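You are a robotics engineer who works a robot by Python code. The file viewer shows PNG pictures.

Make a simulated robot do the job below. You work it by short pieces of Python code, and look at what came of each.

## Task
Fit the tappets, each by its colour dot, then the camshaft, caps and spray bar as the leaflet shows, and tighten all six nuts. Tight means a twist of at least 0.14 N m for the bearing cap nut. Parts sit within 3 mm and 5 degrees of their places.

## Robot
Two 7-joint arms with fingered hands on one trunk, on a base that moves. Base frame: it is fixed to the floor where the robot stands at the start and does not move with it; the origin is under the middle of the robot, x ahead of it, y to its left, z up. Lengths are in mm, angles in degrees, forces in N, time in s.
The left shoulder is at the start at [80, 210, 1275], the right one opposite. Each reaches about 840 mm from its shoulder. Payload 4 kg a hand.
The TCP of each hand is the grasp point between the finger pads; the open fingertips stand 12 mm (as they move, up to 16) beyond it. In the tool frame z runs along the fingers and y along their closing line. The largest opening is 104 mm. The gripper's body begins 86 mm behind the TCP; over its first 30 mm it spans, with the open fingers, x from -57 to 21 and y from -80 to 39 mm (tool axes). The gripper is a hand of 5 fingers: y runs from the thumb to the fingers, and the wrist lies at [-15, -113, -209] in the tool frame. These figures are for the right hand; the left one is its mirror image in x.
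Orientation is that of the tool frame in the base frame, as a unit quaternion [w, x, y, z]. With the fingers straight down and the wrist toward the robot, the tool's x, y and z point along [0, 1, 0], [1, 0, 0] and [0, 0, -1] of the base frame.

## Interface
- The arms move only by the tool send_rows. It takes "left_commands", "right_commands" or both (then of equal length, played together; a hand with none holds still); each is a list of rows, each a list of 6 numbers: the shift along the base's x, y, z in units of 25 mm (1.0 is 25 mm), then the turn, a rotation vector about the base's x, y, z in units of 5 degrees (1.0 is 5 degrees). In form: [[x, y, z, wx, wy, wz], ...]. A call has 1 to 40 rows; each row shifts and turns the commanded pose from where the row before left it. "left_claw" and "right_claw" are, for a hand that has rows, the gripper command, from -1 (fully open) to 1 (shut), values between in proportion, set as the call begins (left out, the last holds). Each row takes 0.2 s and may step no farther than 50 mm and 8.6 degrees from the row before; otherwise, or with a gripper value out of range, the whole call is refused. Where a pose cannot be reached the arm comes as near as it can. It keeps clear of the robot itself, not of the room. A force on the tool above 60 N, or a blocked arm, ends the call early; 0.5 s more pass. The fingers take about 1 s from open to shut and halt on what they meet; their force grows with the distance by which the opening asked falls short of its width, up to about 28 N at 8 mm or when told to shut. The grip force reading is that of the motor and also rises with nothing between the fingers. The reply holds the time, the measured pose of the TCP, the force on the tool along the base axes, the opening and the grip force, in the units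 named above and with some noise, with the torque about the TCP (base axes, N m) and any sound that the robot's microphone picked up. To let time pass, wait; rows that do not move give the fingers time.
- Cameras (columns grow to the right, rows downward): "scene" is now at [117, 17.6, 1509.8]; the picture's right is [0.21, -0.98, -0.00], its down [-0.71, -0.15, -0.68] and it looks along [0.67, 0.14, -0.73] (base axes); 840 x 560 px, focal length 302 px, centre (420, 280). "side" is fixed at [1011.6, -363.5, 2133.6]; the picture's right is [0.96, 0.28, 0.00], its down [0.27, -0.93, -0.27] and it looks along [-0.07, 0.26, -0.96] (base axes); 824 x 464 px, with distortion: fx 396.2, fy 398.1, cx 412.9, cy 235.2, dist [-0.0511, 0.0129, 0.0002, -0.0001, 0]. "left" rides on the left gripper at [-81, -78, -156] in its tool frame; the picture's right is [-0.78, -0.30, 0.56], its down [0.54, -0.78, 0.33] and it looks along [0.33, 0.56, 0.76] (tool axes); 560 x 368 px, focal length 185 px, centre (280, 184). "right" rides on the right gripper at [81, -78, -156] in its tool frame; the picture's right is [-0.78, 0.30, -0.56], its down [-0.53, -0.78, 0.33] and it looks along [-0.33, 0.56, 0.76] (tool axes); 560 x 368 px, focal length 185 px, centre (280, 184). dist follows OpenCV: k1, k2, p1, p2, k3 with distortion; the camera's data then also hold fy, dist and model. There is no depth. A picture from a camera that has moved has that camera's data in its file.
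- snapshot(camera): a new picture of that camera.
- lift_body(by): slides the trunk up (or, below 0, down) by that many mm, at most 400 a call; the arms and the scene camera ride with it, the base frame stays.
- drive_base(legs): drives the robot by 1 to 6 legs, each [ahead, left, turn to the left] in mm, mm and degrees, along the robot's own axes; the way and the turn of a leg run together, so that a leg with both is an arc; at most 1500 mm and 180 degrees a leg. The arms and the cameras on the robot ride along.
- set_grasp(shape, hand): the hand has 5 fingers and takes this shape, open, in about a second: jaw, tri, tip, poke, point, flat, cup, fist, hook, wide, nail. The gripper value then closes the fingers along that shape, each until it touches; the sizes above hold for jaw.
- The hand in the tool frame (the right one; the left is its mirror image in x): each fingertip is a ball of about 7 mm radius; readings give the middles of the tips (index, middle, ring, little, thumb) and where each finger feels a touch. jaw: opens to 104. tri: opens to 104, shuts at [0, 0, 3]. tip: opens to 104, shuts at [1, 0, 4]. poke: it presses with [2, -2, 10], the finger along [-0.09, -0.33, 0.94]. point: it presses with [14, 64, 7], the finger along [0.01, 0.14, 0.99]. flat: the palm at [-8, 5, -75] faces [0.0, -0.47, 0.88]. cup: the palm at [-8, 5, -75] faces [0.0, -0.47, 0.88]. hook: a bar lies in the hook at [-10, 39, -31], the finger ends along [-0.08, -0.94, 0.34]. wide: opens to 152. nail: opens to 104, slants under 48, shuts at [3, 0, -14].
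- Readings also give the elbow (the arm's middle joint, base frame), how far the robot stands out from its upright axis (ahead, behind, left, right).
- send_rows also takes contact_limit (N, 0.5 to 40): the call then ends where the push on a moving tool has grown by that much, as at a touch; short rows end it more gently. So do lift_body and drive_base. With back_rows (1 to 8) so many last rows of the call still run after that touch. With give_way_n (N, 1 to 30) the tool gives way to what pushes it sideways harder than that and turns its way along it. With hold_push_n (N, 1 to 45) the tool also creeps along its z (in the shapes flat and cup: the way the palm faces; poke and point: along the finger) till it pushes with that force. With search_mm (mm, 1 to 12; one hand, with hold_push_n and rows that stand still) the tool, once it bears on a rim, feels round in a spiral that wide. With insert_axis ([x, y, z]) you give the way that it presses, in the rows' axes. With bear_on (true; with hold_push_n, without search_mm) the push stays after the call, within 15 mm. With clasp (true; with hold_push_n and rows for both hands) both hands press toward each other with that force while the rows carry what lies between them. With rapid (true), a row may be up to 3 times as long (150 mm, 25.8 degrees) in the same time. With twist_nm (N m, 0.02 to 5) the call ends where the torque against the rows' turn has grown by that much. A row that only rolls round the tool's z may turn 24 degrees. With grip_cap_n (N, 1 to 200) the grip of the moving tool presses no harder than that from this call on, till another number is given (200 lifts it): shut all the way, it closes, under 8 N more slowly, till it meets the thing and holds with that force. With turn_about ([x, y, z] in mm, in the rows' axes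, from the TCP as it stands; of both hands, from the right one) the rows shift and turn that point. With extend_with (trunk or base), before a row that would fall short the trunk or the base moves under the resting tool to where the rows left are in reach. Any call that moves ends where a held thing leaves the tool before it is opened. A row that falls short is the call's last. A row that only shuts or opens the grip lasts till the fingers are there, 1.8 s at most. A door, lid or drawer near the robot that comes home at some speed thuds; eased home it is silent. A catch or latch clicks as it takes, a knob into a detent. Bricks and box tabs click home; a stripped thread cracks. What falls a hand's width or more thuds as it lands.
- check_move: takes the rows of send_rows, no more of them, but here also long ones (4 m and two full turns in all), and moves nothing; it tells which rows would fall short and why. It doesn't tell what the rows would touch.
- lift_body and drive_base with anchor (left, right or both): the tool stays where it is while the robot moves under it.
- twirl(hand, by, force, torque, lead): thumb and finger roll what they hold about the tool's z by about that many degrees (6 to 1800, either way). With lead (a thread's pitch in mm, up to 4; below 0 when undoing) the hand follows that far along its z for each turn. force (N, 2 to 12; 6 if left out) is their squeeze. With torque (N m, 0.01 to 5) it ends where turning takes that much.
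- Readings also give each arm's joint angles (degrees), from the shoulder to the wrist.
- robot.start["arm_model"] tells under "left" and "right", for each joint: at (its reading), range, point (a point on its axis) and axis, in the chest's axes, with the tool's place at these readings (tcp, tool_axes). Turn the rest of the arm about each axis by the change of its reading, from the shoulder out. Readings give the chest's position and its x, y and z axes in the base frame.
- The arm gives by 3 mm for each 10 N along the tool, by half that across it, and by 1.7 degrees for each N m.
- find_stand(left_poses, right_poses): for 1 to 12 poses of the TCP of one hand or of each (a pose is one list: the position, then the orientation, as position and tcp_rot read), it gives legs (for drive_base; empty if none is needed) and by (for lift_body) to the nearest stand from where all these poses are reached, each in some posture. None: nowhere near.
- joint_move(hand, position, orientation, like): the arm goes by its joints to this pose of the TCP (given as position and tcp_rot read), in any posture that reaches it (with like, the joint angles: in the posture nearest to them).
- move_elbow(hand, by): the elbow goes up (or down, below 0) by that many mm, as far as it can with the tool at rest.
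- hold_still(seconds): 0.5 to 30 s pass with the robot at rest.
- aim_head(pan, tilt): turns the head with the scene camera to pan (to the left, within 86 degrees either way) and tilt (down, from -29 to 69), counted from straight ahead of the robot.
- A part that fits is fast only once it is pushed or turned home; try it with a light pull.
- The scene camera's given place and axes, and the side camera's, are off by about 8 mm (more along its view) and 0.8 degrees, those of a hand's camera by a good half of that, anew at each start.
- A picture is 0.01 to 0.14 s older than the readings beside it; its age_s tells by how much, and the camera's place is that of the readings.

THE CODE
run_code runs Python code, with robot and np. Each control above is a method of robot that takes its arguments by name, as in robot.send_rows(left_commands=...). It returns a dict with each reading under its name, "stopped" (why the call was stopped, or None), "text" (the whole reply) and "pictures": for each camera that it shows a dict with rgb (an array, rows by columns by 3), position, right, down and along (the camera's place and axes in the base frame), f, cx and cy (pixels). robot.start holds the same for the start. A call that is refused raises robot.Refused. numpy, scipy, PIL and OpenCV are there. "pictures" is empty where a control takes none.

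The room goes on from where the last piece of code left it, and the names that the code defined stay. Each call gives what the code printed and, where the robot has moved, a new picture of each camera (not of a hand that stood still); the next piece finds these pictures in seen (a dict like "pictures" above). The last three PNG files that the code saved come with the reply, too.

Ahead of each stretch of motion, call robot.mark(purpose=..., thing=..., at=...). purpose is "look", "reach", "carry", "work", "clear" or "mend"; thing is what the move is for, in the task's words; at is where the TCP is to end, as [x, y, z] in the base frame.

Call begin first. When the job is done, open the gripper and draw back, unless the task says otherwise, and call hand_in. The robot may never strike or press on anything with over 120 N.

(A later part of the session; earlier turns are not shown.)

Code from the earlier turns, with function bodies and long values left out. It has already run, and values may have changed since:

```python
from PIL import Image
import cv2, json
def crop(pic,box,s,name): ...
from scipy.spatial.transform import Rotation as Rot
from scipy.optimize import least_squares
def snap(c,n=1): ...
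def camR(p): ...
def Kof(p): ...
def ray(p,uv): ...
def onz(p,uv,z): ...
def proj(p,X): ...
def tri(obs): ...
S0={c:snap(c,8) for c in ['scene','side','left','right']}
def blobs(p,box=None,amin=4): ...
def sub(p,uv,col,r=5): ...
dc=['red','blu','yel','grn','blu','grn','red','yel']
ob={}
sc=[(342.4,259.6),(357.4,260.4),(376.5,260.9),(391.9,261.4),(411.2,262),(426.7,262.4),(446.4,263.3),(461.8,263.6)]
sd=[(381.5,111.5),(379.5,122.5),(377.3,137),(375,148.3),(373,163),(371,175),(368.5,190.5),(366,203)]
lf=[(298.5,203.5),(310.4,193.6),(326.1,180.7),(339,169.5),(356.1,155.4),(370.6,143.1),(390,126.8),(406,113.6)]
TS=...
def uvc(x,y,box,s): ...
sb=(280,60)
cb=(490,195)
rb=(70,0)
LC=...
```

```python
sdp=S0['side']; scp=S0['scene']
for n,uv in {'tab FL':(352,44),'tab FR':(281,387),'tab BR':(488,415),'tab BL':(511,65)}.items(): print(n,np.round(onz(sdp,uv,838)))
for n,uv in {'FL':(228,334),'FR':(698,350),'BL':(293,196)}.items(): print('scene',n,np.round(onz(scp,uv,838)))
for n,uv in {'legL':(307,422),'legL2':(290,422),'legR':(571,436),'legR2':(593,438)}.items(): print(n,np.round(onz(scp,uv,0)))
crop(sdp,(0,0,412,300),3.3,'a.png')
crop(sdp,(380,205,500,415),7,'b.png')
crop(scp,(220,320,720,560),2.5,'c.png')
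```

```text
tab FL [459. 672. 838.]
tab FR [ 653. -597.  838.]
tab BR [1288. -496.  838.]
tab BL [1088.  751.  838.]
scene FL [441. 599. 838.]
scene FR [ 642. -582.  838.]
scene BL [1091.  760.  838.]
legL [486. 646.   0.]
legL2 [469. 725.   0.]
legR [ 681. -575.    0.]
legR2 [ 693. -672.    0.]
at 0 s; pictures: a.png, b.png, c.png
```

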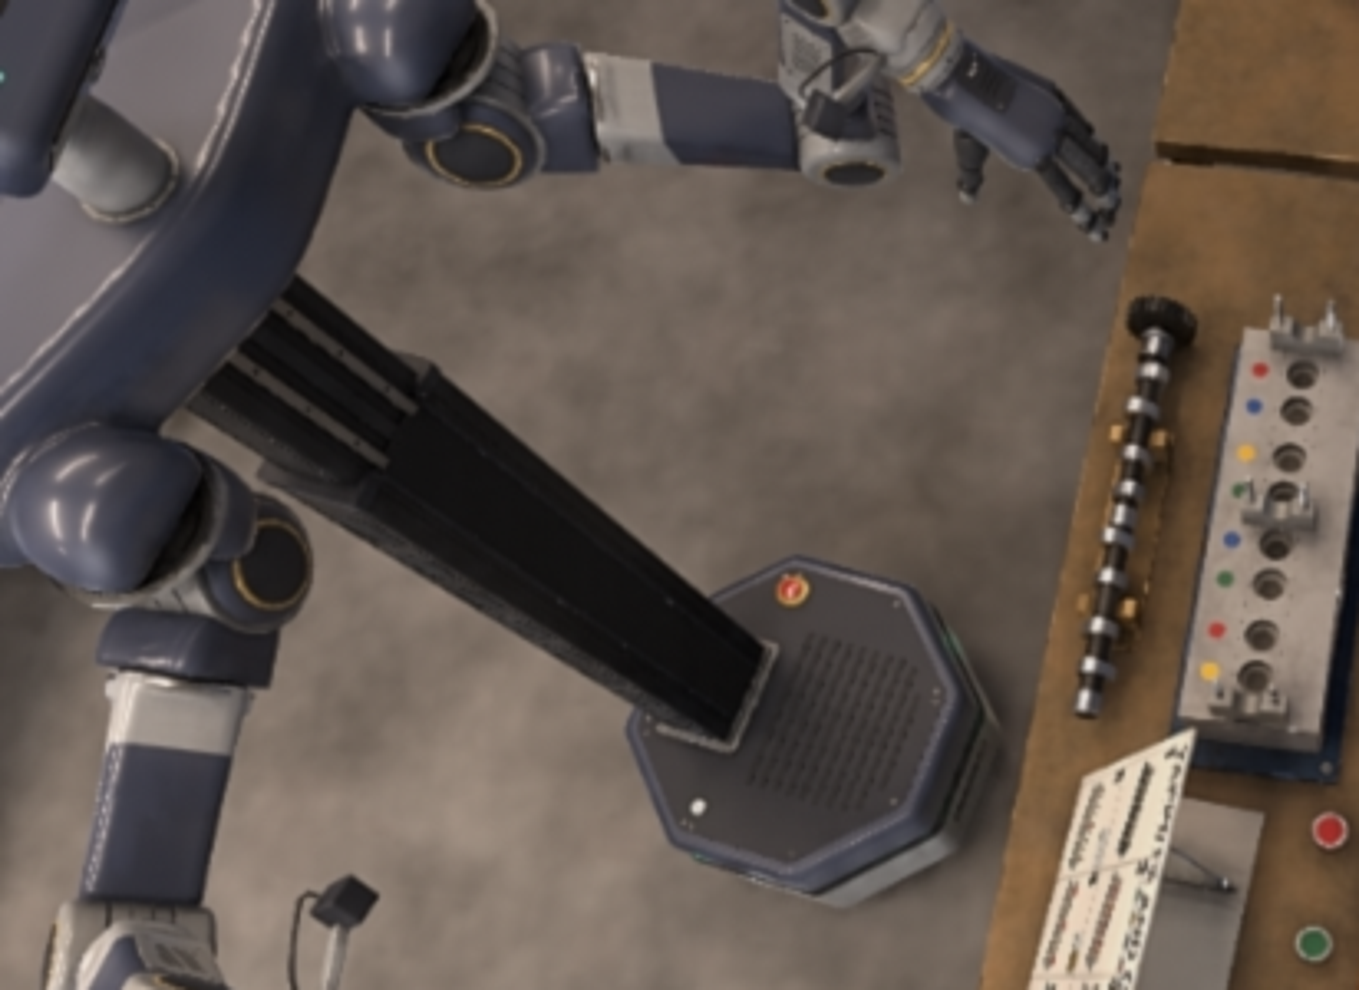

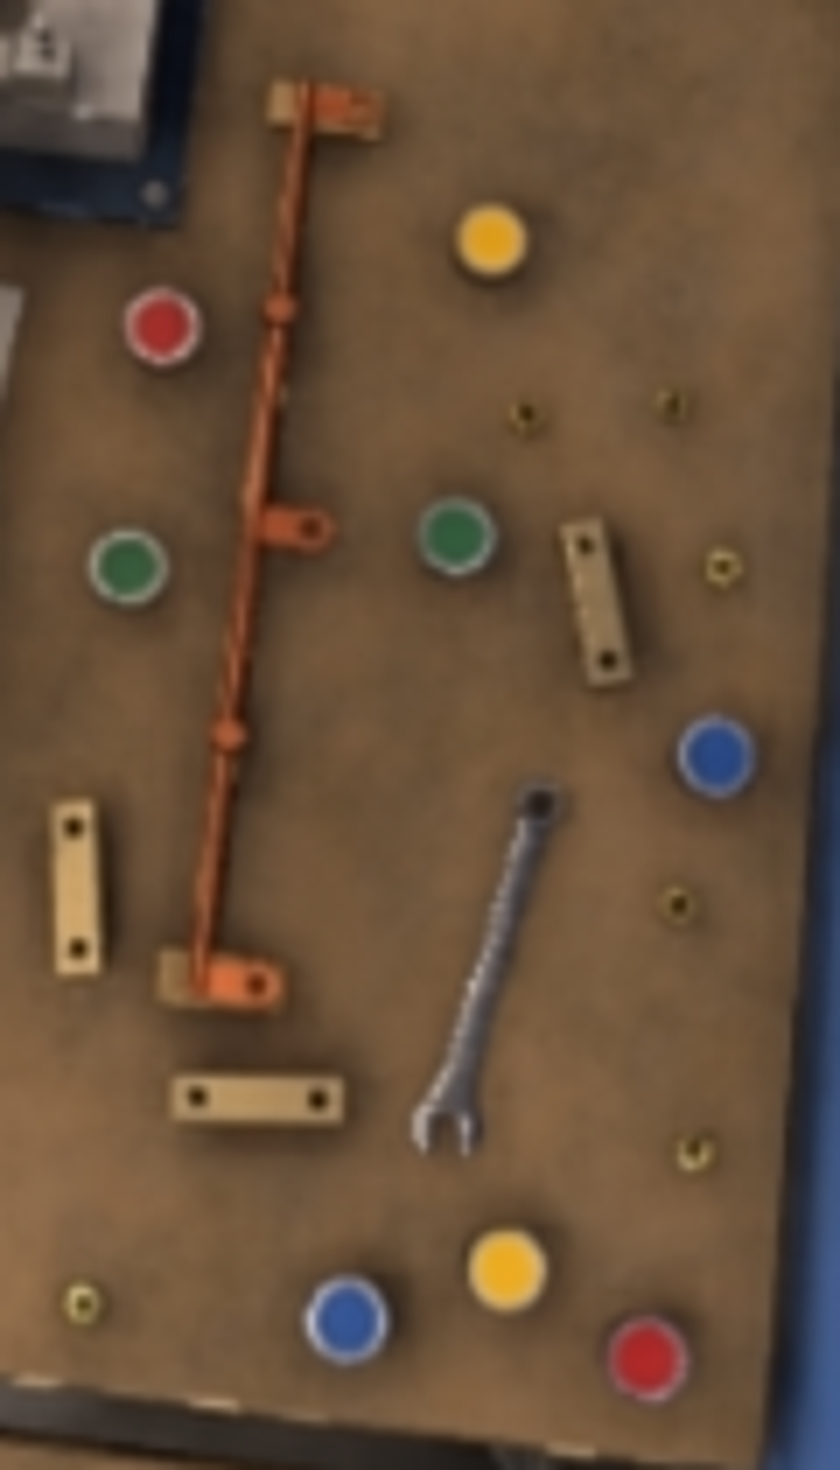

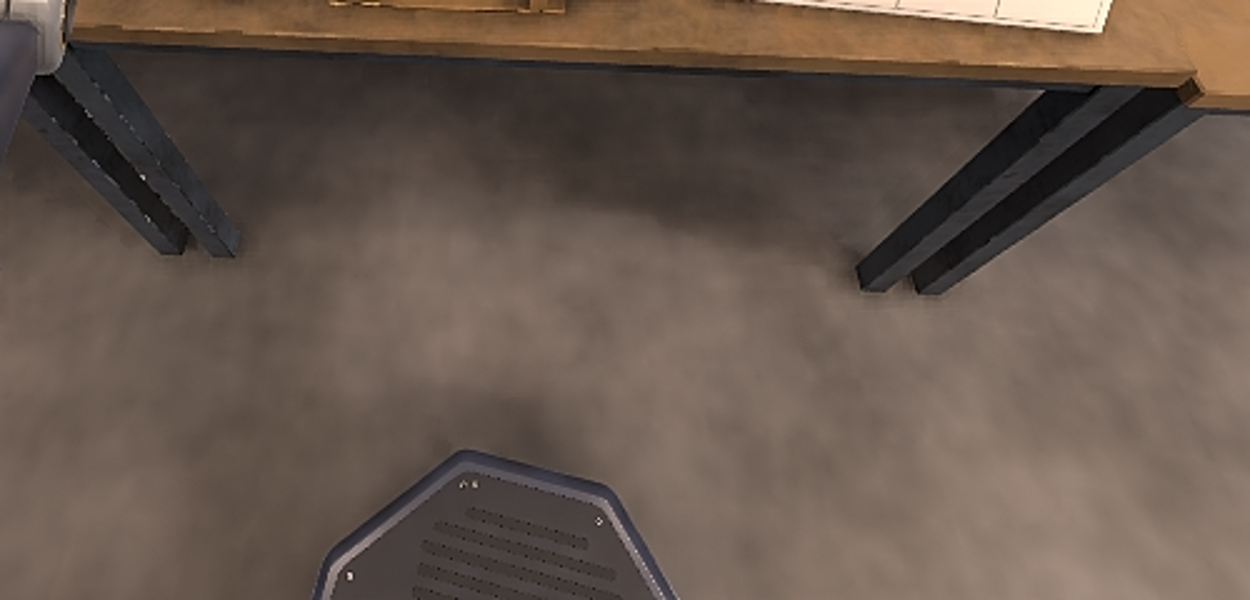

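```python
for uv in [(775/3.3,645/3.3),(735/3.3,745/3.3)]:
    print('col',[np.round(onz(sdp,uv,z)).tolist() for z in (250,300,350)])
print('basetop',[np.round(tri([(sdp,(930/3.3,605/3.3)),(scp,(220+466/2.5,320+452/2.5))])[0])],[np.round(tri([(sdp,(972/3.3,700/3.3)),(scp,(220+612/2.5,320+490/2.5))])[0])])
for uv in [(435/3.3,368/3.3),(365/3.3,480/3.3)]:
    print('col2',[np.round(onz(sdp,uv,z)).tolist() for z in (900,950,1000)])
b7=(380,205)
parts={}
for k,(x,y,z) in {'N1':(526,413,846),'N2':(671,404,846),'N3':(723,567,846),'N4':(678,904,846),'N5':(693,1152,846),'N6':(82,1303,846),
 'C1a':(74,827,855),'C1b':(78,948,855),'C2a':(197,1097,855),'C2b':(318,1100,855),'C3a':(585,544,855),'C3b':(608,660,855),
 'S1':(357,108,855),'S2':(311,528,855),'S3':(257,985,855),'P1':(305,85,860),'P2':(200,990,860),'W1':(539,803,840),'W2':(445,1140,840)}.items():
    parts[k]=onz(sdp,uvc(x,y,b7,7),z); print(k,np.round(parts[k]))
for k in TS: parts[k]=onz(sdp,ob[k][0][1],861); print(k,np.round(parts[k]))
AM=robot.start['arm_model']
def fk(h,q,full=False):
    m=AM[h]; R=np.eye(3); t=np.zeros(3); pts=[]
    for i in range(7):
        a=np.array(m['axis'][i]); a=a/np.linalg.norm(a); p=np.array(m['point'][i])
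        pts.append(R@p+t)
        Ri=Rot.from_rotvec(a*np.radians(q[i]-m['at'][i])).as_matrix()
        t=R@(p-Ri@p)+t; R=R@Ri
    X=R@np.array(m['tcp'])+t; Rt=R@np.array(m['tool_axes']).T
    return (X,Rt,np.array(pts)) if full else (X,Rt)
def Rdown(psi):
    return Rot.from_euler('z',psi,degrees=True).as_matrix()@np.array([[0,1,0],[1,0,0],[0,0,-1.]]).T
def quat(R):
    q=Rot.from_matrix(R).as_quat(); return [q[3],q[0],q[1],q[2]]
def Rq(q): return Rot.from_quat([q[1],q[2],q[3],q[0]]).as_matrix()
def ik(h,stand,X,R,q0=None,w=0.02):
    bx,by,hd,cz=stand; Rb=Rot.from_euler('z',hd,degrees=True).as_matrix()
    Xc=Rb.T@(np.array(X,float)-[bx,by,cz]); Rc=Rb.T@R
    rg=np.array(AM[h]['range']); 
    if q0 is None: q0=np.array([0,50,-30,70,0,-50,0.])
    def f(q):
        x,r=fk(h,q); return np.r_[x-Xc,5*np.degrees(Rot.from_matrix(r@Rc.T).as_rotvec()),w*(q-q0)]
    s=least_squares(f,np.clip(q0,rg[:,0]+4,rg[:,1]-4),bounds=(rg[:,0]+3,rg[:,1]-3))
    x,r,pts=fk(h,s.x,True)
    return s.x,np.linalg.norm(s.fun[:6]),pts@Rb.T+[bx,by,cz]
for h in ['left','right']:
    x,r,pts=fk(h,robot.start[h+'_joint angles'],True); print(np.round(pts),np.linalg.norm(pts[3]-pts[1]),np.linalg.norm(pts[5]-pts[3]))
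for q4 in [2,10,20,30,40]:
    x,r,pts=fk('right',[0,90,0,q4,0,0,0],True); print(q4,np.linalg.norm(pts[5]-pts[1]),np.round(pts[[3,5]]).tolist(),np.round(x))
```

```text
col [[-71.0, 90.0, 250.0], [-43.0, 78.0, 300.0], [-14.0, 66.0, 350.0]]
col [[-67.0, -77.0, 250.0], [-38.0, -85.0, 300.0], [-9.0, -92.0, 350.0]]
basetop [array([244., 110., 501.])] [array([284., -18., 425.])]
col2 [[-199.0, 130.0, 900.0], [-150.0, 110.0, 950.0], [-101.0, 90.0, 1000.0]]
col2 [[-209.0, -15.0, 900.0], [-160.0, -29.0, 950.0], [-110.0, -43.0, 1000.0]]
N1 [1071.  -73.  846.]
N2 [1136.  -49.  846.]
N3 [1178. -118.  846.]
N4 [1195. -272.  846.]
N5 [1227. -374.  846.]
N6 [ 985. -509.  846.]
C1a [ 923. -315.  855.]
C1b [ 940. -366.  855.]
C2a [1009. -412.  855.]
C2b [1061. -398.  855.]
C3a [1113. -127.  855.]
C3b [1136. -176.  855.]
S1 [955.  47. 855.]
S2 [ 989. -155.  855.]
S3 [1021. -359.  855.]
P1 [928.  50. 860.]
P2 [ 997. -368.  860.]
W1 [1123. -245.  840.]
W2 [1120. -399.  840.]
R1 [895. -84. 861.]
R2 [1225. -462.  861.]
Y1 [1034.    0.  861.]
Y2 [1158. -443.  861.]
G1 [ 913. -197.  861.]
G2 [1054. -141.  861.]
B1 [1194. -205.  861.]
B2 [1098. -482.  861.]
[[  78.  210.   69.]
 [  78.  210.   -1.]
 [ 148.  257.  -34.]
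 [ 300.  368. -129.]
 [ 328.  340.  -39.]
 [ 420.  303.  139.]
 [ 462.  303.   84.]] 300.69323281909715 300.6251637396207
[[  78. -210.   69.]
 [  78. -210.   -1.]
 [  95. -297.  -16.]
 [ 119. -501.  -65.]
 [ 191. -489.   -0.]
 [ 350. -504.  127.]
 [ 392. -504.   71.]] 300.66627758615886 300.6743428380909
2 599.2179871901441 [[378.0, -210.0, -21.0], [677.0, -210.0, 10.0]] [ 914. -195.  -16.]
10 594.2328343681847 [[378.0, -210.0, -21.0], [670.0, -210.0, 52.0]] [ 908. -195.   58.]
20 583.9344311252345 [[378.0, -210.0, -21.0], [653.0, -210.0, 101.0]] [ 887. -195.  149.]
30 569.1919342833094 [[378.0, -210.0, -21.0], [628.0, -210.0, 147.0]] [ 849. -195.  235.]
40 550.1175431460329 [[378.0, -210.0, -21.0], [595.0, -210.0, 188.0]] [ 798. -195.  312.]
at 0 s; pictures: none, as the robot has not moved
```

```python
r=robot.check_move(right_commands=[[4,4,-2,0,0,4]]); print(r['text'], r.keys())
nH=np.array([np.cos(np.radians(9.2)),np.sin(np.radians(9.2)),0]); uH=np.array([-nH[1],nH[0],0])
LTL=np.array([786,-80,1097.]);LTR=np.array([824,-499,1095.]);LBL=np.array([636,-93,838.]);LBR=np.array([673,-511,838.])
g=np.linspace(0,1,43);g2=np.linspace(0,1,31)
LEAF=np.array([LBL+(LBR-LBL)*a+(LTL-LBL)*b for a in g for b in g2])
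from scipy.spatial import cKDTree
LT=cKDTree(LEAF)
def clear(pts,X,R,h='right'):
    # capsule clearance from leaflet
    out={}
    def seg(a,b,r): return LT.query(a+(b-a)*np.linspace(0,1,25)[:,None])[0].min()-r
    s=1 if h=='right' else -1
    T=lambda v: X+R@np.array([v[0]*s,v[1],v[2]])
    return dict(up=seg(pts[1],pts[3],58),fore=seg(pts[3],pts[5],52),hand=seg(pts[5],T([-15,-20,-90]),50),cam=seg(T([81,-78,-156]),T([85,-85,-170]),30))
def swivel(pts):
    s,e,w=pts[1],pts[3],pts[5]; d=(w-s)/np.linalg.norm(w-s); o=e-s-d*((e-s)@d)
    dn=np.array([0,0,-1.]); dn=dn-d*(dn@d); dn/=np.linalg.norm(dn); sd=np.cross(dn,d)
    return np.degrees(np.arctan2(o@sd,o@dn))
def iks(h,stand,X,R,sw,q0=None):
    bx,by,hd,cz=stand; Rb=Rot.from_euler('z',hd,degrees=True).as_matrix()
    Xc=Rb.T@(np.array(X,float)-[bx,by,cz]); Rc=Rb.T@R
    rg=np.array(AM[h]['range']); sg=1 if h=='right' else -1
    if q0 is None: q0=np.array([30,80,-min(sw,140),70,min(sw,140),-50,0.])
    def f(q):
        x,r,p=fk(h,q,True); return np.r_[x-Xc,5*np.degrees(Rot.from_matrix(r@Rc.T).as_rotvec()),0.05*((sg*swivel(p)-sw+180)%360-180)]
    s=least_squares(f,np.clip(q0,rg[:,0]+4,rg[:,1]-4),bounds=(rg[:,0]+3,rg[:,1]-3))
    x,r,pts=fk(h,s.x,True)
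    return s.x,np.linalg.norm(s.fun[:6]),pts@Rb.T+[bx,by,cz]
print('start swivel',[swivel(fk(h,robot.start[h+'_joint angles'],True)[2]) for h in ['left','right']])
bore=[np.array([687.9,364,920])+nH*36-uH*d for d in [0,43,98,141,197,240,295,339.5]]
tg={'R1':(parts['R1'],[-30,60,90]),'G1':(parts['G1'],[60,90]),'C1':((931,-340,855),[18,108]),'C2':((1035,-405,855),[16,-74,106]),'N6':(parts['N6'],[-20,20,60]),'R2':(parts['R2'],[-20,9]),'N5':(parts['N5'],[-15,9]),'B1':(parts['B1'],[0]),'bar':((965,-140,860),[9]),'b0':(bore[0]+[0,0,15],[9,45]),'b7':(bore[7]+[0,0,15],[9,45]),'cap0':(bore[0]+uH*28+[0,0,45],[9,99]),'cap2':(bore[7]-uH*28+[0,0,45],[9,99])}
stand=(500,-30,20,1300)
for k,(X,ps) in tg.items():
    for ps_ in ps:
        for sw in (90,125):
            X=np.array(X,float)
            q,e,pts=iks('right',stand,X,Rdown(ps_),sw); print(k,ps_,sw,np.round(q).astype(int),round(e,1),round(swivel(pts)),np.round(pts[3]).astype(int),{a:int(b) for a,b in clear(pts,X,Rdown(ps_)).items()})
```

```text
every row is in reach
right fingertips at the last pose, as now bent (base frame): [[618.0, -364.0, 1140.0], [625.0, -379.0, 1139.0], [631.0, -395.0, 1143.0], [634.0, -410.0, 1162.0], [510.0, -409.0, 1141.0]] dict_keys(['stopped', 'text', 'every row is in reach', 'right fingertips at the last pose, as now bent (base frame)', 'pictures'])
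start swivel [np.float64(-23.82792540873077), np.float64(51.38796479307616)]
R1 -30 90 [  36   65 -131  109   27  -95  146] 0.0 90 [ 908 -292 1185] {'up': 64, 'fore': -28, 'hand': -6, 'cam': 121}
R1 -30 125 [  16   83 -144  109   45  -80  167] 0.0 122 [ 945 -193 1277] {'up': 132, 'fore': -21, 'hand': -6, 'cam': 121}
R1 60 90 [  82   65 -132  111   37  -29   15] 0.0 90 [ 761 -453 1185] {'up': 46, 'fore': -31, 'hand': 11, 'cam': -4}
R1 60 125 [  63   81 -144  111    1  -20   73] 0.0 120 [ 854 -414 1270] {'up': 119, 'fore': 1, 'hand': 11, 'cam': -4}
R1 90 90 [  78   65 -124  101   88  -37  -52] 0.0 90 [ 780 -443 1185] {'up': 37, 'fore': -4, 'hand': 66, 'cam': 17}
R1 90 125 [  59   85 -142  101  130  -11  -73] 0.0 125 [ 871 -398 1291] {'up': 137, 'fore': 51, 'hand': 66, 'cam': 17}
G1 60 90 [ 104   67 -127  104   81  -32  -42] 0.0 92 [ 659 -481 1191] {'up': 129, 'fore': -44, 'hand': 18, 'cam': 1}
G1 60 125 [  85   85 -143  104  106   -6  -47] 0.0 125 [ 761 -478 1289] {'up': 143, 'fore': -9, 'hand': 18, 'cam': 1}
G1 90 90 [  95   66 -119   94  102  -52  -80] 0.0 90 [ 702 -472 1185] {'up': 89, 'fore': -23, 'hand': 73, 'cam': 24}
G1 90 125 [  78   86 -139   94  142  -30 -100] 0.0 125 [ 792 -462 1291] {'up': 138, 'fore': 33, 'hand': 73, 'cam': 24}
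C1 18 90 [ 104   85 -143  101    4   -7   74] 0.0 127 [ 665 -500 1291] {'up': 192, 'fore': -45, 'hand': -21, 'cam': 23}
C1 18 125 [ 104   85 -144  101    3   -7   74] 0.0 127 [ 665 -500 1292] {'up': 192, 'fore': -45, 'hand': -21, 'cam': 23}
C1 108 90 [  94   66 -108   68  108  -80 -117] 0.0 90 [ 705 -470 1182] {'up': 85, 'fore': -19, 'hand': 114, 'cam': 56}
C1 108 125 [  83   82 -134   68  141  -64 -129] 0.0 125 [ 766 -474 1273] {'up': 126, 'fore': 37, 'hand': 114, 'cam': 56}
C2 16 90 [ 104   66 -112   77   87  -30  -26] 0.0 91 [ 656 -478 1185] {'up': 128, 'fore': -36, 'hand': 65, 'cam': 109}
C2 16 125 [  92   84 -136   77  134  -10  -48] 0.0 125 [ 724 -490 1280] {'up': 149, 'fore': 4, 'hand': 65, 'cam': 109}
C2 -74 90 [  82   65 -113   82   30  -78  115] 0.0 90 [ 758 -453 1182] {'up': 45, 'fore': -1, 'hand': 136, 'cam': 265}
C2 -74 125 [  69   84 -137   82   51  -63  134] 0.0 125 [ 833 -435 1283] {'up': 128, 'fore': 73, 'hand': 136, 'cam': 265}
C2 106 90 [  67   67  -94   20  113  -92 -136] 0.0 90 [ 821 -414 1182] {'up': 26, 'fore': 26, 'hand': 208, 'cam': 140}
C2 106 125 [  64   72 -128   20  147  -88 -139] 0.0 125 [ 842 -413 1220] {'up': 67, 'fore': 64, 'hand': 208, 'cam': 140}
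N6 -20 90 [ 104   82 -135   79   38  -14   66] 0.0 123 [ 663 -499 1269] {'up': 177, 'fore': -44, 'hand': 15, 'cam': 113}
N6 -20 125 [ 103   83 -137   79   35  -13   71] 0.0 125 [ 669 -499 1275] {'up': 177, 'fore': -42, 'hand': 15, 'cam': 113}
N6 20 90 [ 104   77 -128   61  147  -32  -80] 0.0 118 [ 661 -496 1246] {'up': 161, 'fore': -4, 'hand': 47, 'cam': 59}
N6 20 125 [ 102   80 -134   61  159  -30  -87] 0.0 125 [ 675 -497 1262] {'up': 163, 'fore': -3, 'hand': 47, 'cam': 59}
N6 60 90 [  92   65  -98   33  121  -74 -110] 0.0 90 [ 709 -467 1177] {'up': 78, 'fore': -7, 'hand': 121, 'cam': 59}
N6 60 125 [  88   74 -130   33  157  -68 -118] 0.0 125 [ 739 -477 1231] {'up': 98, 'fore': 16, 'hand': 121, 'cam': 59}
R2 -20 90 [ 62  67 -96  28  74 -31  15] 0.0 90 [ 838 -400 1185] {'up': 32, 'fore': 38, 'hand': 246, 'cam': 339}
R2 -20 125 [  59   75 -129   28  109  -23   14] 0.0 125 [ 864 -395 1233] {'up': 86, 'fore': 88, 'hand': 246, 'cam': 339}
R2 9 90 [ 55  67 -91   5 123 -42 -59] 2.2 90 [ 862 -375 1185] {'up': 42, 'fore': 48, 'hand': 241, 'cam': 290}
R2 9 125 [  54   69 -126    5  159  -41  -60] 2.2 125 [ 871 -373 1202] {'up': 62, 'fore': 68, 'hand': 241, 'cam': 290}
N5 -15 90 [ 61  65 -99  40  60 -31  33] 0.0 90 [ 841 -393 1177] {'up': 26, 'fore': 32, 'hand': 254, 'cam': 341}
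N5 -15 125 [  55   76 -131   39   85  -20   41] 0.0 125 [ 877 -383 1239] {'up': 95, 'fore': 99, 'hand': 254, 'cam': 341}
N5 9 90 [ 60  65 -97  30 102 -31 -30] 0.0 90 [ 843 -391 1177] {'up': 27, 'fore': 33, 'hand': 253, 'cam': 302}
N5 9 125 [  56   74 -129   30  145  -24  -40] 0.0 125 [ 871 -385 1227] {'up': 83, 'fore': 87, 'hand': 253, 'cam': 302}
B1 0 90 [  57   67 -105   62   44  -38   52] 0.0 90 [ 855 -383 1185] {'up': 39, 'fore': 45, 'hand': 232, 'cam': 295}
B1 0 125 [  48   82 -133   62   54  -24   74] 0.0 125 [ 903 -353 1272] {'up': 126, 'fore': 135, 'hand': 232, 'cam': 295}
bar 9 90 [  77   65 -132  110    7  -54   85] 0.0 90 [ 784 -441 1184] {'up': 35, 'fore': -22, 'hand': 16, 'cam': 74}
bar 9 125 [  58   82 -144  110    6  -51  116] 0.0 121 [ 875 -393 1273] {'up': 124, 'fore': 9, 'hand': 16, 'cam': 74}
b0 9 90 [-55  75 -95  35  49 -85 109] 0.0 90 [ 739   75 1222] {'up': 123, 'fore': 152, 'hand': 386, 'cam': 506}
b0 9 125 [ -59   84 -128   35   82  -76  113] 0.0 125 [ 718   91 1282] {'up': 163, 'fore': 208, 'hand': 386, 'cam': 506}
b0 45 90 [-38  74 -99  59  42 -68  87] 0.0 90 [ 814   36 1222] {'up': 97, 'fore': 120, 'hand': 335, 'cam': 449}
b0 45 125 [ -45   90 -129   59   68  -54   98] 0.0 125 [ 785   66 1311] {'up': 161, 'fore': 206, 'hand': 335, 'cam': 449}
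b7 9 90 [   3   73 -124  122   33 -102  142] 0.0 90 [ 927 -129 1222] {'up': 97, 'fore': 32, 'hand': 47, 'cam': 171}
b7 9 125 [ -17   96 -139  122   52  -81  164] 0.0 125 [ 889  -30 1346] {'up': 167, 'fore': 85, 'hand': 47, 'cam': 171}
b7 45 90 [  25   72 -132  129   10  -78  103] 0.0 90 [ 933 -240 1222] {'up': 97, 'fore': 18, 'hand': 16, 'cam': 126}
b7 45 125 [   2   94 -144  129   17  -70  134] 0.0 125 [ 932 -118 1335] {'up': 160, 'fore': 36, 'hand': 16, 'cam': 126}
cap0 9 90 [-62  78 -92  23  50 -84 102] 0.0 90 [ 707   87 1237] {'up': 143, 'fore': 179, 'hand': 415, 'cam': 536}
cap0 9 125 [ -64   84 -126   23   84  -78  105] 0.0 125 [ 692   96 1281] {'up': 169, 'fore': 219, 'hand': 415, 'cam': 536}
cap0 99 90 [-30  77 -96  55  77 -41  10] 0.0 90 [ 850   11 1237] {'up': 102, 'fore': 126, 'hand': 327, 'cam': 375}
cap0 99 125 [ -36   92 -127   55  110  -25    8] 0.0 125 [ 827   38 1323] {'up': 161, 'fore': 205, 'hand': 327, 'cam': 375}
cap2 9 90 [   8   76 -123  130   34 -105  141] 0.0 90 [ 936 -156 1237] {'up': 108, 'fore': 49, 'hand': 20, 'cam': 151}
cap2 9 125 [ -12  100 -137  130   51  -83  164] 0.0 125 [ 900  -57 1368] {'up': 175, 'fore': 89, 'hand': 20, 'cam': 151}
cap2 99 90 [  57   76 -120  127   62  -39   -3] 0.0 90 [ 868 -392 1237] {'up': 91, 'fore': 29, 'hand': -13, 'cam': 44}
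cap2 99 125 [  38  101 -135  127   34  -14   45] 0.0 125 [ 918 -306 1371] {'up': 176, 'fore': 29, 'hand': -13, 'cam': 44}
at 0 s; pictures: scene, side
```

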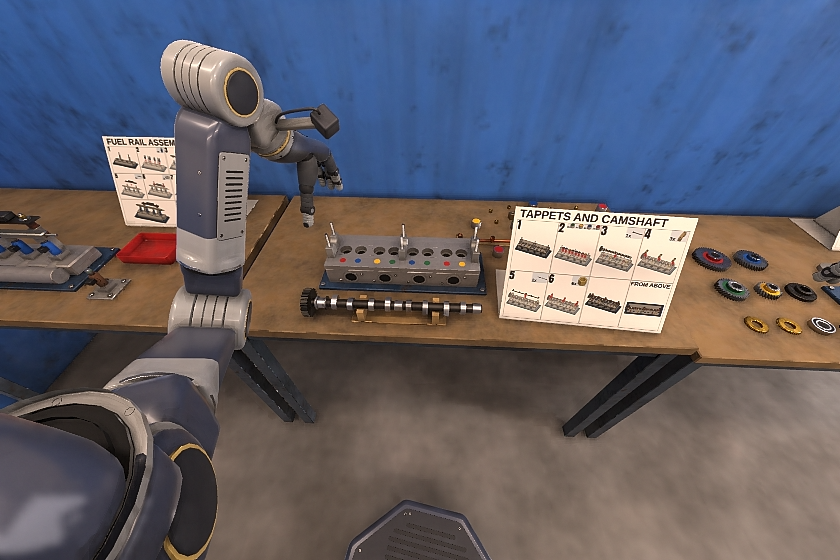

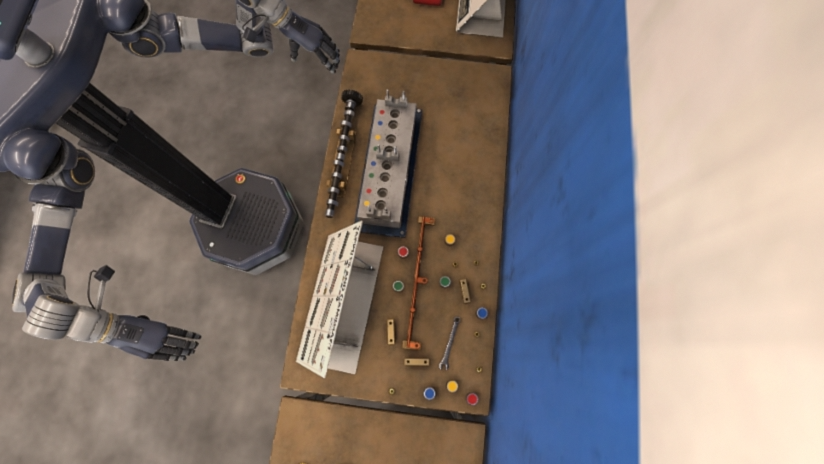

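```python
Z={}
for h in ['left','right']:
    m=AM[h]; R=np.eye(3); t=np.zeros(3); ax=[];pt=[]
    for i in range(7):
        a=np.array(m['axis'][i]); a=a/np.linalg.norm(a); p=np.array(m['point'][i])
        ax.append(R@a); pt.append(R@p+t)
        Ri=Rot.from_rotvec(a*np.radians(0-m['at'][i])).as_matrix(); t=R@(p-Ri@p)+t; R=R@Ri
    Z[h]=(np.array(ax),np.array(pt),R@np.array(m['tcp'])+t,R@np.array(m['tool_axes']).T)
    print(h); print(np.round(np.c_[Z[h][0],Z[h][1]],2)); print(np.round(Z[h][2],1)); print(np.round(Z[h][3],3))
```

```text
left
[[  -0.      0.      1.     78.3   210.4    69.  ]
 [   0.     -1.      0.     78.41  210.39   -1.  ]
 [  -0.      0.      1.     78.5   210.42  -91.  ]
 [  -0.     -1.      0.     58.83  210.27 -301.05]
 [  -0.      0.      1.     79.02  210.28 -397.03]
 [  -0.     -1.      0.     79.28  210.26 -600.98]
 [  -0.      0.      1.     79.41  210.23 -670.94]]
[  44.3  195.2 -836.5]
[[ 0.     0.799 -0.601]
 [ 1.    -0.    -0.   ]
 [-0.    -0.601 -0.799]]
right
[[   0.     -0.     -1.     78.3  -209.6    69.1 ]
 [  -0.     -1.      0.     78.37 -209.61   -0.9 ]
 [   0.     -0.     -1.     78.51 -209.58  -90.88]
 [  -0.     -1.      0.     58.73 -209.75 -300.93]
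 [   0.     -0.     -1.     78.9  -209.68 -396.86]
 [  -0.     -1.      0.     79.17 -209.79 -600.91]
 [   0.     -0.     -1.     79.29 -209.8  -670.87]]
[  44.1 -194.9 -836.3]
[[ 0.     0.799 -0.601]
 [ 1.    -0.    -0.   ]
 [-0.    -0.601 -0.799]]
at 0 s; pictures: none, as the robot has not moved
```

```python
def Rz(a):
    a=np.radians(a);c,s=np.cos(a),np.sin(a);o=np.zeros_like(c);return np.stack([np.stack([c,-s,o],-1),np.stack([s,c,o],-1),np.stack([o,o,o+1],-1)],-2)
def Ry(a):
    a=np.radians(a);c,s=np.cos(a),np.sin(a);o=np.zeros_like(c);return np.stack([np.stack([c,o,s],-1),np.stack([o,o+1,o],-1),np.stack([-s,o,c],-1)],-2)
def Rx(a): return Rot.from_euler('x',a,degrees=True).as_matrix()
R0=np.array([[0,0.799,-0.601],[1,0,0],[0,-0.601,-0.799]]); R0=Rot.from_matrix(R0).as_matrix()
RG=np.array(AM['left']['range'])
SW=np.arange(0,175,5.)
def aik(h,stand,X,R,sw=SW,flip=False):
    s=1 if h=='left' else -1; sw=np.atleast_1d(np.array(sw,float))
    bx,by,hd,cz=stand; Rb=Rz(hd); O=np.array([bx,by,cz])
    Xc=Rb.T@(np.array(X,float)-O); Rh=Rb.T@R@R0.T
    W=Xc-Rh@np.array([-35,-15*s,-235.5]); S=np.array([78.4,210*s,-1])
    D=W-S; L=np.linalg.norm(D); l=np.hypot(300,20)
    if L>2*l-2: return None
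    al=np.degrees(np.arccos(L/2/l)); q4=2*al-2*np.degrees(np.arctan2(20,300))
    d=D/L; dn=np.array([0,0,-1.]); dn=dn-d*(dn@d); dn/=np.linalg.norm(dn); sd=np.cross(dn,d)*(-s)
    o=np.cos(np.radians(sw))[:,None]*dn+np.sin(np.radians(sw))[:,None]*sd
    E=S+D/2+o*l*np.sin(np.radians(al))
    e0=np.array([-20,0,-300.]); w0=e0+Ry(-q4)@np.array([20,0,-300.]); d0=w0/np.linalg.norm(w0); o0=e0-d0*(e0@d0); o0/=np.linalg.norm(o0)
    F0=np.stack([d0,o0,np.cross(d0,o0)],1); F=np.stack([np.broadcast_to(d,o.shape),o,np.cross(d,o)],2)
    Rs=F@F0.T
    def zyz(M,sg): # M=Rz(a)Ry(b)Rz(c), sign(b)=sg
        b=sg*np.degrees(np.arccos(np.clip(M[:,2,2],-1,1)))
        a=np.degrees(np.arctan2(sg*M[:,1,2],sg*M[:,0,2])); c=np.degrees(np.arctan2(sg*M[:,2,1],-sg*M[:,2,0])); return a,b,c
    a,b,c=zyz(Rs,-1)
    Mw=np.swapaxes(Rs@Ry(-q4),1,2)@Rh
    a2,b2,c2=zyz(Mw,-1 if flip else 1)
    q=np.stack([s*a,-b,s*c,np.full_like(a,q4),s*a2,-b2,s*c2],1)
    return q,Rb@S+O,E@Rb.T+O,Rb@W+O
Lo=LBL;La=(LTR-LTL+LBR-LBL)/2;Lb=(LTL-LBL+LTR-LBR)/2;Lb=Lb-La*(Lb@La)/(La@La)
def dleaf(Pn):
    v=Pn-Lo; a=np.clip(v@La/(La@La),0,1); b=np.clip(v@Lb/(Lb@Lb),0,1)
    return np.linalg.norm(v-a[...,None]*La-b[...,None]*Lb,axis=-1)
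tt=np.linspace(0,1,16)[:,None,None]
def clr(h,X,R,S,E,W):
    m=-1 if h=='left' else 1; T=lambda v: X+R@np.array([v[0]*m,v[1],v[2]])
    up=dleaf(S+(E-S)*tt).min(0)-58; fo=dleaf(E+(W-E)*tt).min(0)-52
    ha=dleaf(W+(T([-15,-20,-90])-W)*tt[:,0]).min()-50; ca=dleaf(T([85,-85,-168]))-32
    return np.minimum(up,fo),min(ha,ca)
def margin(q): return np.minimum(q-RG[:,0],RG[:,1]-q).min(-1)
print(aik('right',(1.1,-.4,0,1276.2),robot.start['right_position'],Rq(robot.start['right_tcp_rot']),[51.4])[0], aik('left',(1.1,-.4,0,1276.2),robot.start['left_position'],Rq(robot.start['left_tcp_rot']),[23.8])[0])
def best(h,st,X,psis,czs,swmax=130,tilt=0):
    b=(-999,)
    X=np.array(X,float)
    for cz in czs:
        for ps in psis:
            R=Rdown(ps)@Rx(tilt); o=aik(h,(*st,cz),X,R)
            if o is None: continue
            q,S,E,W=o; ca,ch=clr(h,X,R,S,E,W)
            sc=np.minimum(np.minimum(ca,ch),np.minimum(margin(q),np.abs(q[:,5])-5)*3); sc=np.where(SW<=swmax,np.minimum(sc,60),-999)
            i=np.argmax(sc)
            if sc[i]>b[0]: b=(round(sc[i]),cz,ps,SW[i],np.round(q[i]).astype(int).tolist(),round(ca[i]),round(ch))
    return b
ANY=list(range(-90,121,15))
dz=np.array([0,0,1.])
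def tasks():
    p=parts
    L={'R1':(p['R1'],ANY),'G1':(p['G1'],ANY),'Y1':(p['Y1'],ANY),'G2':(p['G2'],ANY),'C3':((1125,-152,850),[-65]),'N1':(p['N1'],ANY),'N2':(p['N2'],ANY),'N3':(p['N3'],[-20,-5,9,25]),'bar':((962,-135,860),[9]),
       'b3':(bore[3]+15*dz,[-10,9,25]),'b7':(bore[7]+15*dz,[-10,9,25]),'cap2':(bore[7]-uH*28+45*dz,[9]),'barp':(bore[3]+50*dz,[9]),'cam':((620,230,880),[9])}
    Rr={'R2':(p['R2'],[-35,-20,-5,9,25]),'Y2':(p['Y2'],ANY),'B1':(p['B1'],[-20,-5,9,25]),'B2':(p['B2'],ANY),'C1':((931,-340,850),[108]),'C2':((1035,-405,850),[16]),'N4':(p['N4'],[-20,-5,9,25]),'N5':(p['N5'],[-20,-5,9,25]),'N6':(p['N6'],ANY),
       'b0':(bore[0]+15*dz,[9,25,40]),'b4':(bore[4]+15*dz,[9,25,40]),'cap0':(bore[0]+uH*28+45*dz,[9]),'cap1':(bore[3]-uH*28+45*dz,[9])}
    return L,Rr
L,Rr=tasks()
for st in [(520,-10,0),(500,-40,9),(480,0,9),(500,-20,20)]:
    print(st)
    for h,T_ in (('left',L),('right',Rr)):
        for k,(X,ps) in T_.items(): print('  ',h,k,best(h,st,X,ps,[1300,1380,1460,1230],swmax=110))
```

```text
loat64(95.0), [120, 77, -160, 148, -17, -58, 74], 303, 212)
   left cam (13, 1230, 9, np.float64(70.0), [-102, 62, -143, 140, 70, -87, -95], 147, 252)
   right R2 (27, 1230, -35, np.float64(110.0), [31, 78, -113, 23, 82, -39, 41], 27, 258)
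   right Y2 (60, 1300, -75, np.float64(110.0), [26, 71, -115, 26, 62, -60, 97], 64, 254)
   right B1 (60, 1300, -20, np.float64(100.0), [19, 71, -109, 46, 48, -45, 75], 64, 237)
   right B2 (60, 1300, -90, np.float64(110.0), [35, 73, -116, 37, 61, -69, 111], 61, 220)
   right C1 (25, 1380, 108, np.float64(110.0), [52, 63, -122, 42, 130, -70, -131], 25, 56)
   right C2 (7, 1460, 16, np.float64(110.0), [53, 52, -122, 31, 158, -19, -86], 7, 66)
   right N4 (60, 1300, -20, np.float64(110.0), [25, 72, -118, 43, 56, -36, 71], 70, 233)
   right N5 (50, 1300, -20, np.float64(110.0), [23, 69, -114, 19, 85, -28, 31], 52, 256)
   right N6 (36, 1460, -90, np.float64(110.0), [41, 51, -120, 26, 46, -50, 119], 36, 110)
   right b0 (60, 1300, 9, np.float64(10.0), [-86, 63, -11, 24, -27, -82, 85], 141, 387)
   right b4 (60, 1300, 9, np.float64(90.0), [-35, 74, -107, 90, 42, -94, 124], 72, 190)
   right cap0 (45, 1230, 9, np.float64(0.0), [-89, 76, 0, 17, -36, -87, 80], 144, 416)
   right cap1 (60, 1300, 9, np.float64(95.0), [-40, 80, -106, 86, 50, -94, 123], 108, 219)
(500, -40, 9)
   left R1 (60, 1300, -90, np.float64(0.0), [-31, 23, 0, 74, 34, -82, -68], 102, 67)
   left G1 (35, 1300, -90, np.float64(5.0), [-40, 37, -7, 53, 35, -69, -59], 38, 35)
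   left Y1 (60, 1300, -90, np.float64(0.0), [-16, 48, 0, 36, 37, -81, -88], 175, 209)
   left G2 (60, 1300, -60, np.float64(0.0), [-34, 49, 0, 34, 25, -54, -45], 84, 131)
   left C3 (-999,)
   left N1 (60, 1300, -60, np.float64(0.0), [-26, 47, 0, 35, 29, -57, -54], 128, 160)
   left N2 (60, 1300, -30, np.float64(0.0), [-27, 53, 0, 23, 11, -41, -18], 122, 215)
   left N3 (-999,)
   left bar (7, 1230, 9, np.float64(95.0), [-19, 77, -106, 70, 44, -77, 104], 7, 12)
   left b3 (17, 1300, -10, np.float64(100.0), [101, 78, -141, 134, 13, -37, 49], 327, 242)
   left b7 (57, 1300, -10, np.float64(40.0), [54, 37, -128, 128, -5, -87, 65], 144, 75)
   left cap2 (50, 1230, 9, np.float64(105.0), [-2, 97, -109, 129, 56, -96, 135], 113, 50)
   left barp (14, 1300, 9, np.float64(85.0), [101, 72, -138, 142, 6, -60, 67], 303, 212)
   left cam (-35, 1230, 9, np.float64(50.0), [-119, 58, -159, 143, 54, -78, -79], 217, 252)
   right R2 (42, 1300, -35, np.float64(95.0), [36, 68, -98, 16, 65, -35, 42], 43, 258)
   right Y2 (60, 1300, -75, np.float64(105.0), [38, 71, -111, 34, 55, -64, 101], 63, 254)
   right B1 (60, 1300, -20, np.float64(100.0), [28, 71, -110, 50, 46, -47, 79], 69, 237)
   right B2 (60, 1300, -90, np.float64(110.0), [46, 74, -118, 44, 60, -71, 115], 66, 220)
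   right C1 (42, 1460, 108, np.float64(110.0), [51, 51, -118, 21, 132, -70, -142], 42, 56)
   right C2 (8, 1460, 16, np.float64(110.0), [65, 53, -125, 37, 156, -15, -84], 8, 66)
   right N4 (60, 1300, -20, np.float64(105.0), [35, 71, -115, 48, 49, -40, 75], 65, 233)
   right N5 (60, 1300, -20, np.float64(110.0), [36, 70, -115, 28, 75, -29, 44], 61, 256)
   right N6 (39, 1460, -90, np.float64(110.0), [53, 52, -123, 33, 43, -53, 125], 39, 110)
   right b0 (60, 1300, 25, np.float64(0.0), [-79, 58, 0, 32, -34, -75, 68], 123, 370)
   right b4 (60, 1300, 9, np.float64(90.0), [-30, 74, -106, 86, 43, -95, 124], 73, 190)
   right cap0 (-999,)
   right cap1 (60, 1300, 9, np.float64(95.0), [-35, 80, -105, 82, 51, -94, 123], 108, 219)
(480, 0, 9)
   left R1 (60, 1300, -90, np.float64(0.0), [-35, 30, 0, 64, 33, -78, -66], 105, 67)
   left G1 (35, 1300, -90, np.float64(5.0), [-44, 47, -6, 38, 36, -63, -61], 37, 35)
   left Y1 (60, 1300, -90, np.float64(0.0), [-20, 56, 0, 22, 38, -73, -88], 190, 209)
   left G2 (60, 1300, -45, np.float64(0.0), [-39, 55, 0, 23, 13, -43, -21], 74, 125)
   left C3 (-999,)
   left N1 (60, 1300, -45, np.float64(0.0), [-32, 51, 0, 28, 19, -45, -31], 123, 152)
   left N2 (60, 1230, -15, np.float64(0.0), [-33, 61, 0, 23, -7, -47, 12], 119, 209)
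   left N3 (-999,)
   left bar (1, 1230, 9, np.float64(90.0), [-27, 74, -99, 57, 43, -75, 97], 1, 12)
   left b3 (26, 1300, -10, np.float64(80.0), [96, 66, -138, 134, 11, -50, 49], 327, 242)
   left b7 (60, 1300, -10, np.float64(15.0), [60, 14, -124, 121, -15, -87, 45], 144, 75)
   left cap2 (50, 1230, 9, np.float64(105.0), [-8, 97, -108, 120, 58, -95, 131], 113, 50)
   left barp (17, 1300, 9, np.float64(55.0), [99, 53, -137, 141, 2, -76, 58], 303, 212)
   left cam (-73, 1230, 9, np.float64(85.0), [-118, 72, -171, 145, 47, -63, -82], 274, 252)
   right R2 (15, 1230, -35, np.float64(110.0), [34, 76, -111, 7, 93, -39, 26], 16, 258)
   right Y2 (59, 1300, -60, np.float64(110.0), [41, 72, -115, 30, 61, -49, 83], 59, 227)
   right B1 (60, 1300, -20, np.float64(105.0), [29, 72, -113, 43, 53, -41, 72], 70, 237)
   right B2 (57, 1380, -60, np.float64(110.0), [49, 63, -118, 29, 52, -40, 88], 57, 164)
   right C1 (24, 1380, 108, np.float64(110.0), [59, 62, -119, 34, 130, -75, -135], 24, 56)
   right C2 (7, 1460, 16, np.float64(110.0), [58, 51, -118, 20, 160, -26, -90], 7, 66)
   right N4 (60, 1300, -20, np.float64(110.0), [34, 72, -117, 39, 60, -34, 64], 65, 233)
   right N5 (23, 1230, -20, np.float64(110.0), [38, 77, -113, 27, 87, -34, 30], 23, 256)
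   right N6 (35, 1460, -90, np.float64(110.0), [46, 50, -116, 15, 50, -46, 111], 35, 110)
   right b0 (60, 1300, 9, np.float64(0.0), [-78, 55, 0, 38, -36, -85, 79], 145, 387)
   right b4 (60, 1300, 9, np.float64(90.0), [-22, 74, -108, 95, 41, -95, 125], 74, 190)
   right cap0 (60, 1300, 9, np.float64(0.0), [-79, 64, 0, 27, -36, -84, 81], 166, 416)
   right cap1 (60, 1300, 9, np.float64(95.0), [-27, 81, -107, 92, 49, -94, 125], 110, 219)
(500, -20, 20)
   left R1 (60, 1300, -90, np.float64(0.0), [-43, 33, 0, 60, 34, -79, -70], 101, 67)
   left G1 (35, 1300, -90, np.float64(15.0), [-48, 50, -18, 34, 46, -62, -62], 37, 35)
   left Y1 (60, 1300, -75, np.float64(0.0), [-30, 52, 0, 28, 36, -68, -75], 179, 180)
   left G2 (60, 1230, -45, np.float64(0.0), [-48, 58, 0, 31, 13, -54, -21], 72, 125)
   left C3 (-999,)
   left N1 (60, 1300, -30, np.float64(0.0), [-43, 52, 0, 26, 6, -41, -10], 97, 153)
   left N2 (22, 1230, -15, np.float64(0.0), [-42, 68, 0, 9, -6, -41, 10], 108, 209)
   left N3 (-999,)
   left bar (-4, 1230, 9, np.float64(110.0), [-38, 83, -116, 56, 58, -66, 100], -4, 12)
   left b3 (49, 1300, -10, np.float64(70.0), [90, 59, -131, 131, 22, -52, 32], 327, 242)
   left b7 (60, 1300, -10, np.float64(15.0), [52, 14, -119, 120, -11, -85, 39], 144, 75)
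   left cap2 (50, 1230, 9, np.float64(100.0), [-12, 93, -105, 120, 53, -96, 124], 113, 50)
   left barp (27, 1300, 9, np.float64(45.0), [95, 43, -130, 138, 8, -76, 42], 303, 212)
   left cam (-72, 1230, 9, np.float64(110.0), [129, 76, -171, 145, -21, -42, 53], 342, 252)
   right R2 (60, 1300, -35, np.float64(105.0), [59, 71, -110, 27, 70, -33, 45], 61, 258)
   right Y2 (60, 1300, -90, np.float64(100.0), [53, 70, -106, 33, 53, -71, 108], 64, 284)
   right B1 (60, 1300, -20, np.float64(95.0), [52, 69, -109, 62, 38, -49, 80], 62, 237)
   right B2 (60, 1300, -90, np.float64(105.0), [68, 73, -115, 51, 52, -70, 113], 60, 220)
   right C1 (45, 1460, 108, np.float64(110.0), [71, 51, -119, 23, 128, -71, -146], 45, 56)
   right C2 (9, 1460, 16, np.float64(110.0), [85, 53, -125, 37, 157, -20, -91], 9, 66)
   right N4 (60, 1300, -20, np.float64(105.0), [57, 72, -117, 59, 44, -39, 77], 71, 233)
   right N5 (60, 1300, -20, np.float64(110.0), [58, 72, -117, 39, 69, -27, 46], 70, 256)
   right N6 (40, 1460, -90, np.float64(110.0), [74, 52, -125, 37, 38, -50, 123], 40, 110)
   right b0 (60, 1300, 9, np.float64(0.0), [-73, 54, 0, 40, -37, -89, 83], 114, 387)
   right b4 (60, 1300, 9, np.float64(100.0), [-22, 81, -115, 97, 51, -94, 139], 119, 190)
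   right cap0 (60, 1300, 9, np.float64(0.0), [-74, 63, 0, 29, -37, -88, 85], 134, 416)
   right cap1 (60, 1300, 9, np.float64(105.0), [-26, 87, -114, 94, 59, -93, 137], 142, 219)
at 0 s; pictures: none, as the robot has not moved
```

```python
def rect(p,c,W=2100,H=1500):
    Hm=cv2.getPerspectiveTransform(np.float32([[0,0],[W,0],[W,H],[0,H]]),np.float32(c))
    return cv2.warpPerspective(p['rgb'],Hm,(W,H),flags=cv2.INTER_LANCZOS4|cv2.WARP_INVERSE_MAP)
A=rect(S0['scene'],[LC[k][0][1] for k in ['TL','TR','BR','BL']])
# right camera: top-left corner from the two edges
def inter(a,b,c,d):
    l1=np.cross([*a,1],[*b,1]);l2=np.cross([*c,1],[*d,1]);x=np.cross(l1,l2);return x[:2]/x[2]
tl=inter(uvc(76,626,rb,6),uvc(197,0,rb,6),uvc(1394,628,rb,6),uvc(640,0,rb,6))
B=rect(S0['right'],[tl,uvc(1394,628,rb,6),uvc(1031,1123,rb,6),uvc(76,626,rb,6)])
Image.fromarray(np.vstack([A[950:1400,1050:],B[950:1400,1050:]])).resize((1470,1260),Image.BICUBIC).save('a.png')
Image.fromarray(np.vstack([A[850:1400,:1060],B[850:1400,:1060]])).save('b.png')
for z in (250,300,350,400,450): print(z,np.round(onz(sdp,(800/3.3,722/3.3),z)),np.round(onz(sdp,(765/3.3,650/3.3),z)),np.round(onz(sdp,(727/3.3,737/3.3),z)))
crop(S0['side'],(470,0,660,464),3,'c.png')
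```

```text
250 [ 16. -15. 250.] [-83.  78. 250.] [-84. -69. 250.]
300 [ 42. -24. 300.] [-54.  66. 300.] [-55. -76. 300.]
350 [ 69. -34. 350.] [-25.  55. 350.] [-26. -84. 350.]
400 [ 95. -43. 400.] [  4.  43. 400.] [  4. -92. 400.]
450 [122. -52. 450.] [ 33.  31. 450.] [  33. -100.  450.]
at 0 s; pictures: a.png, b.png, c.png
```

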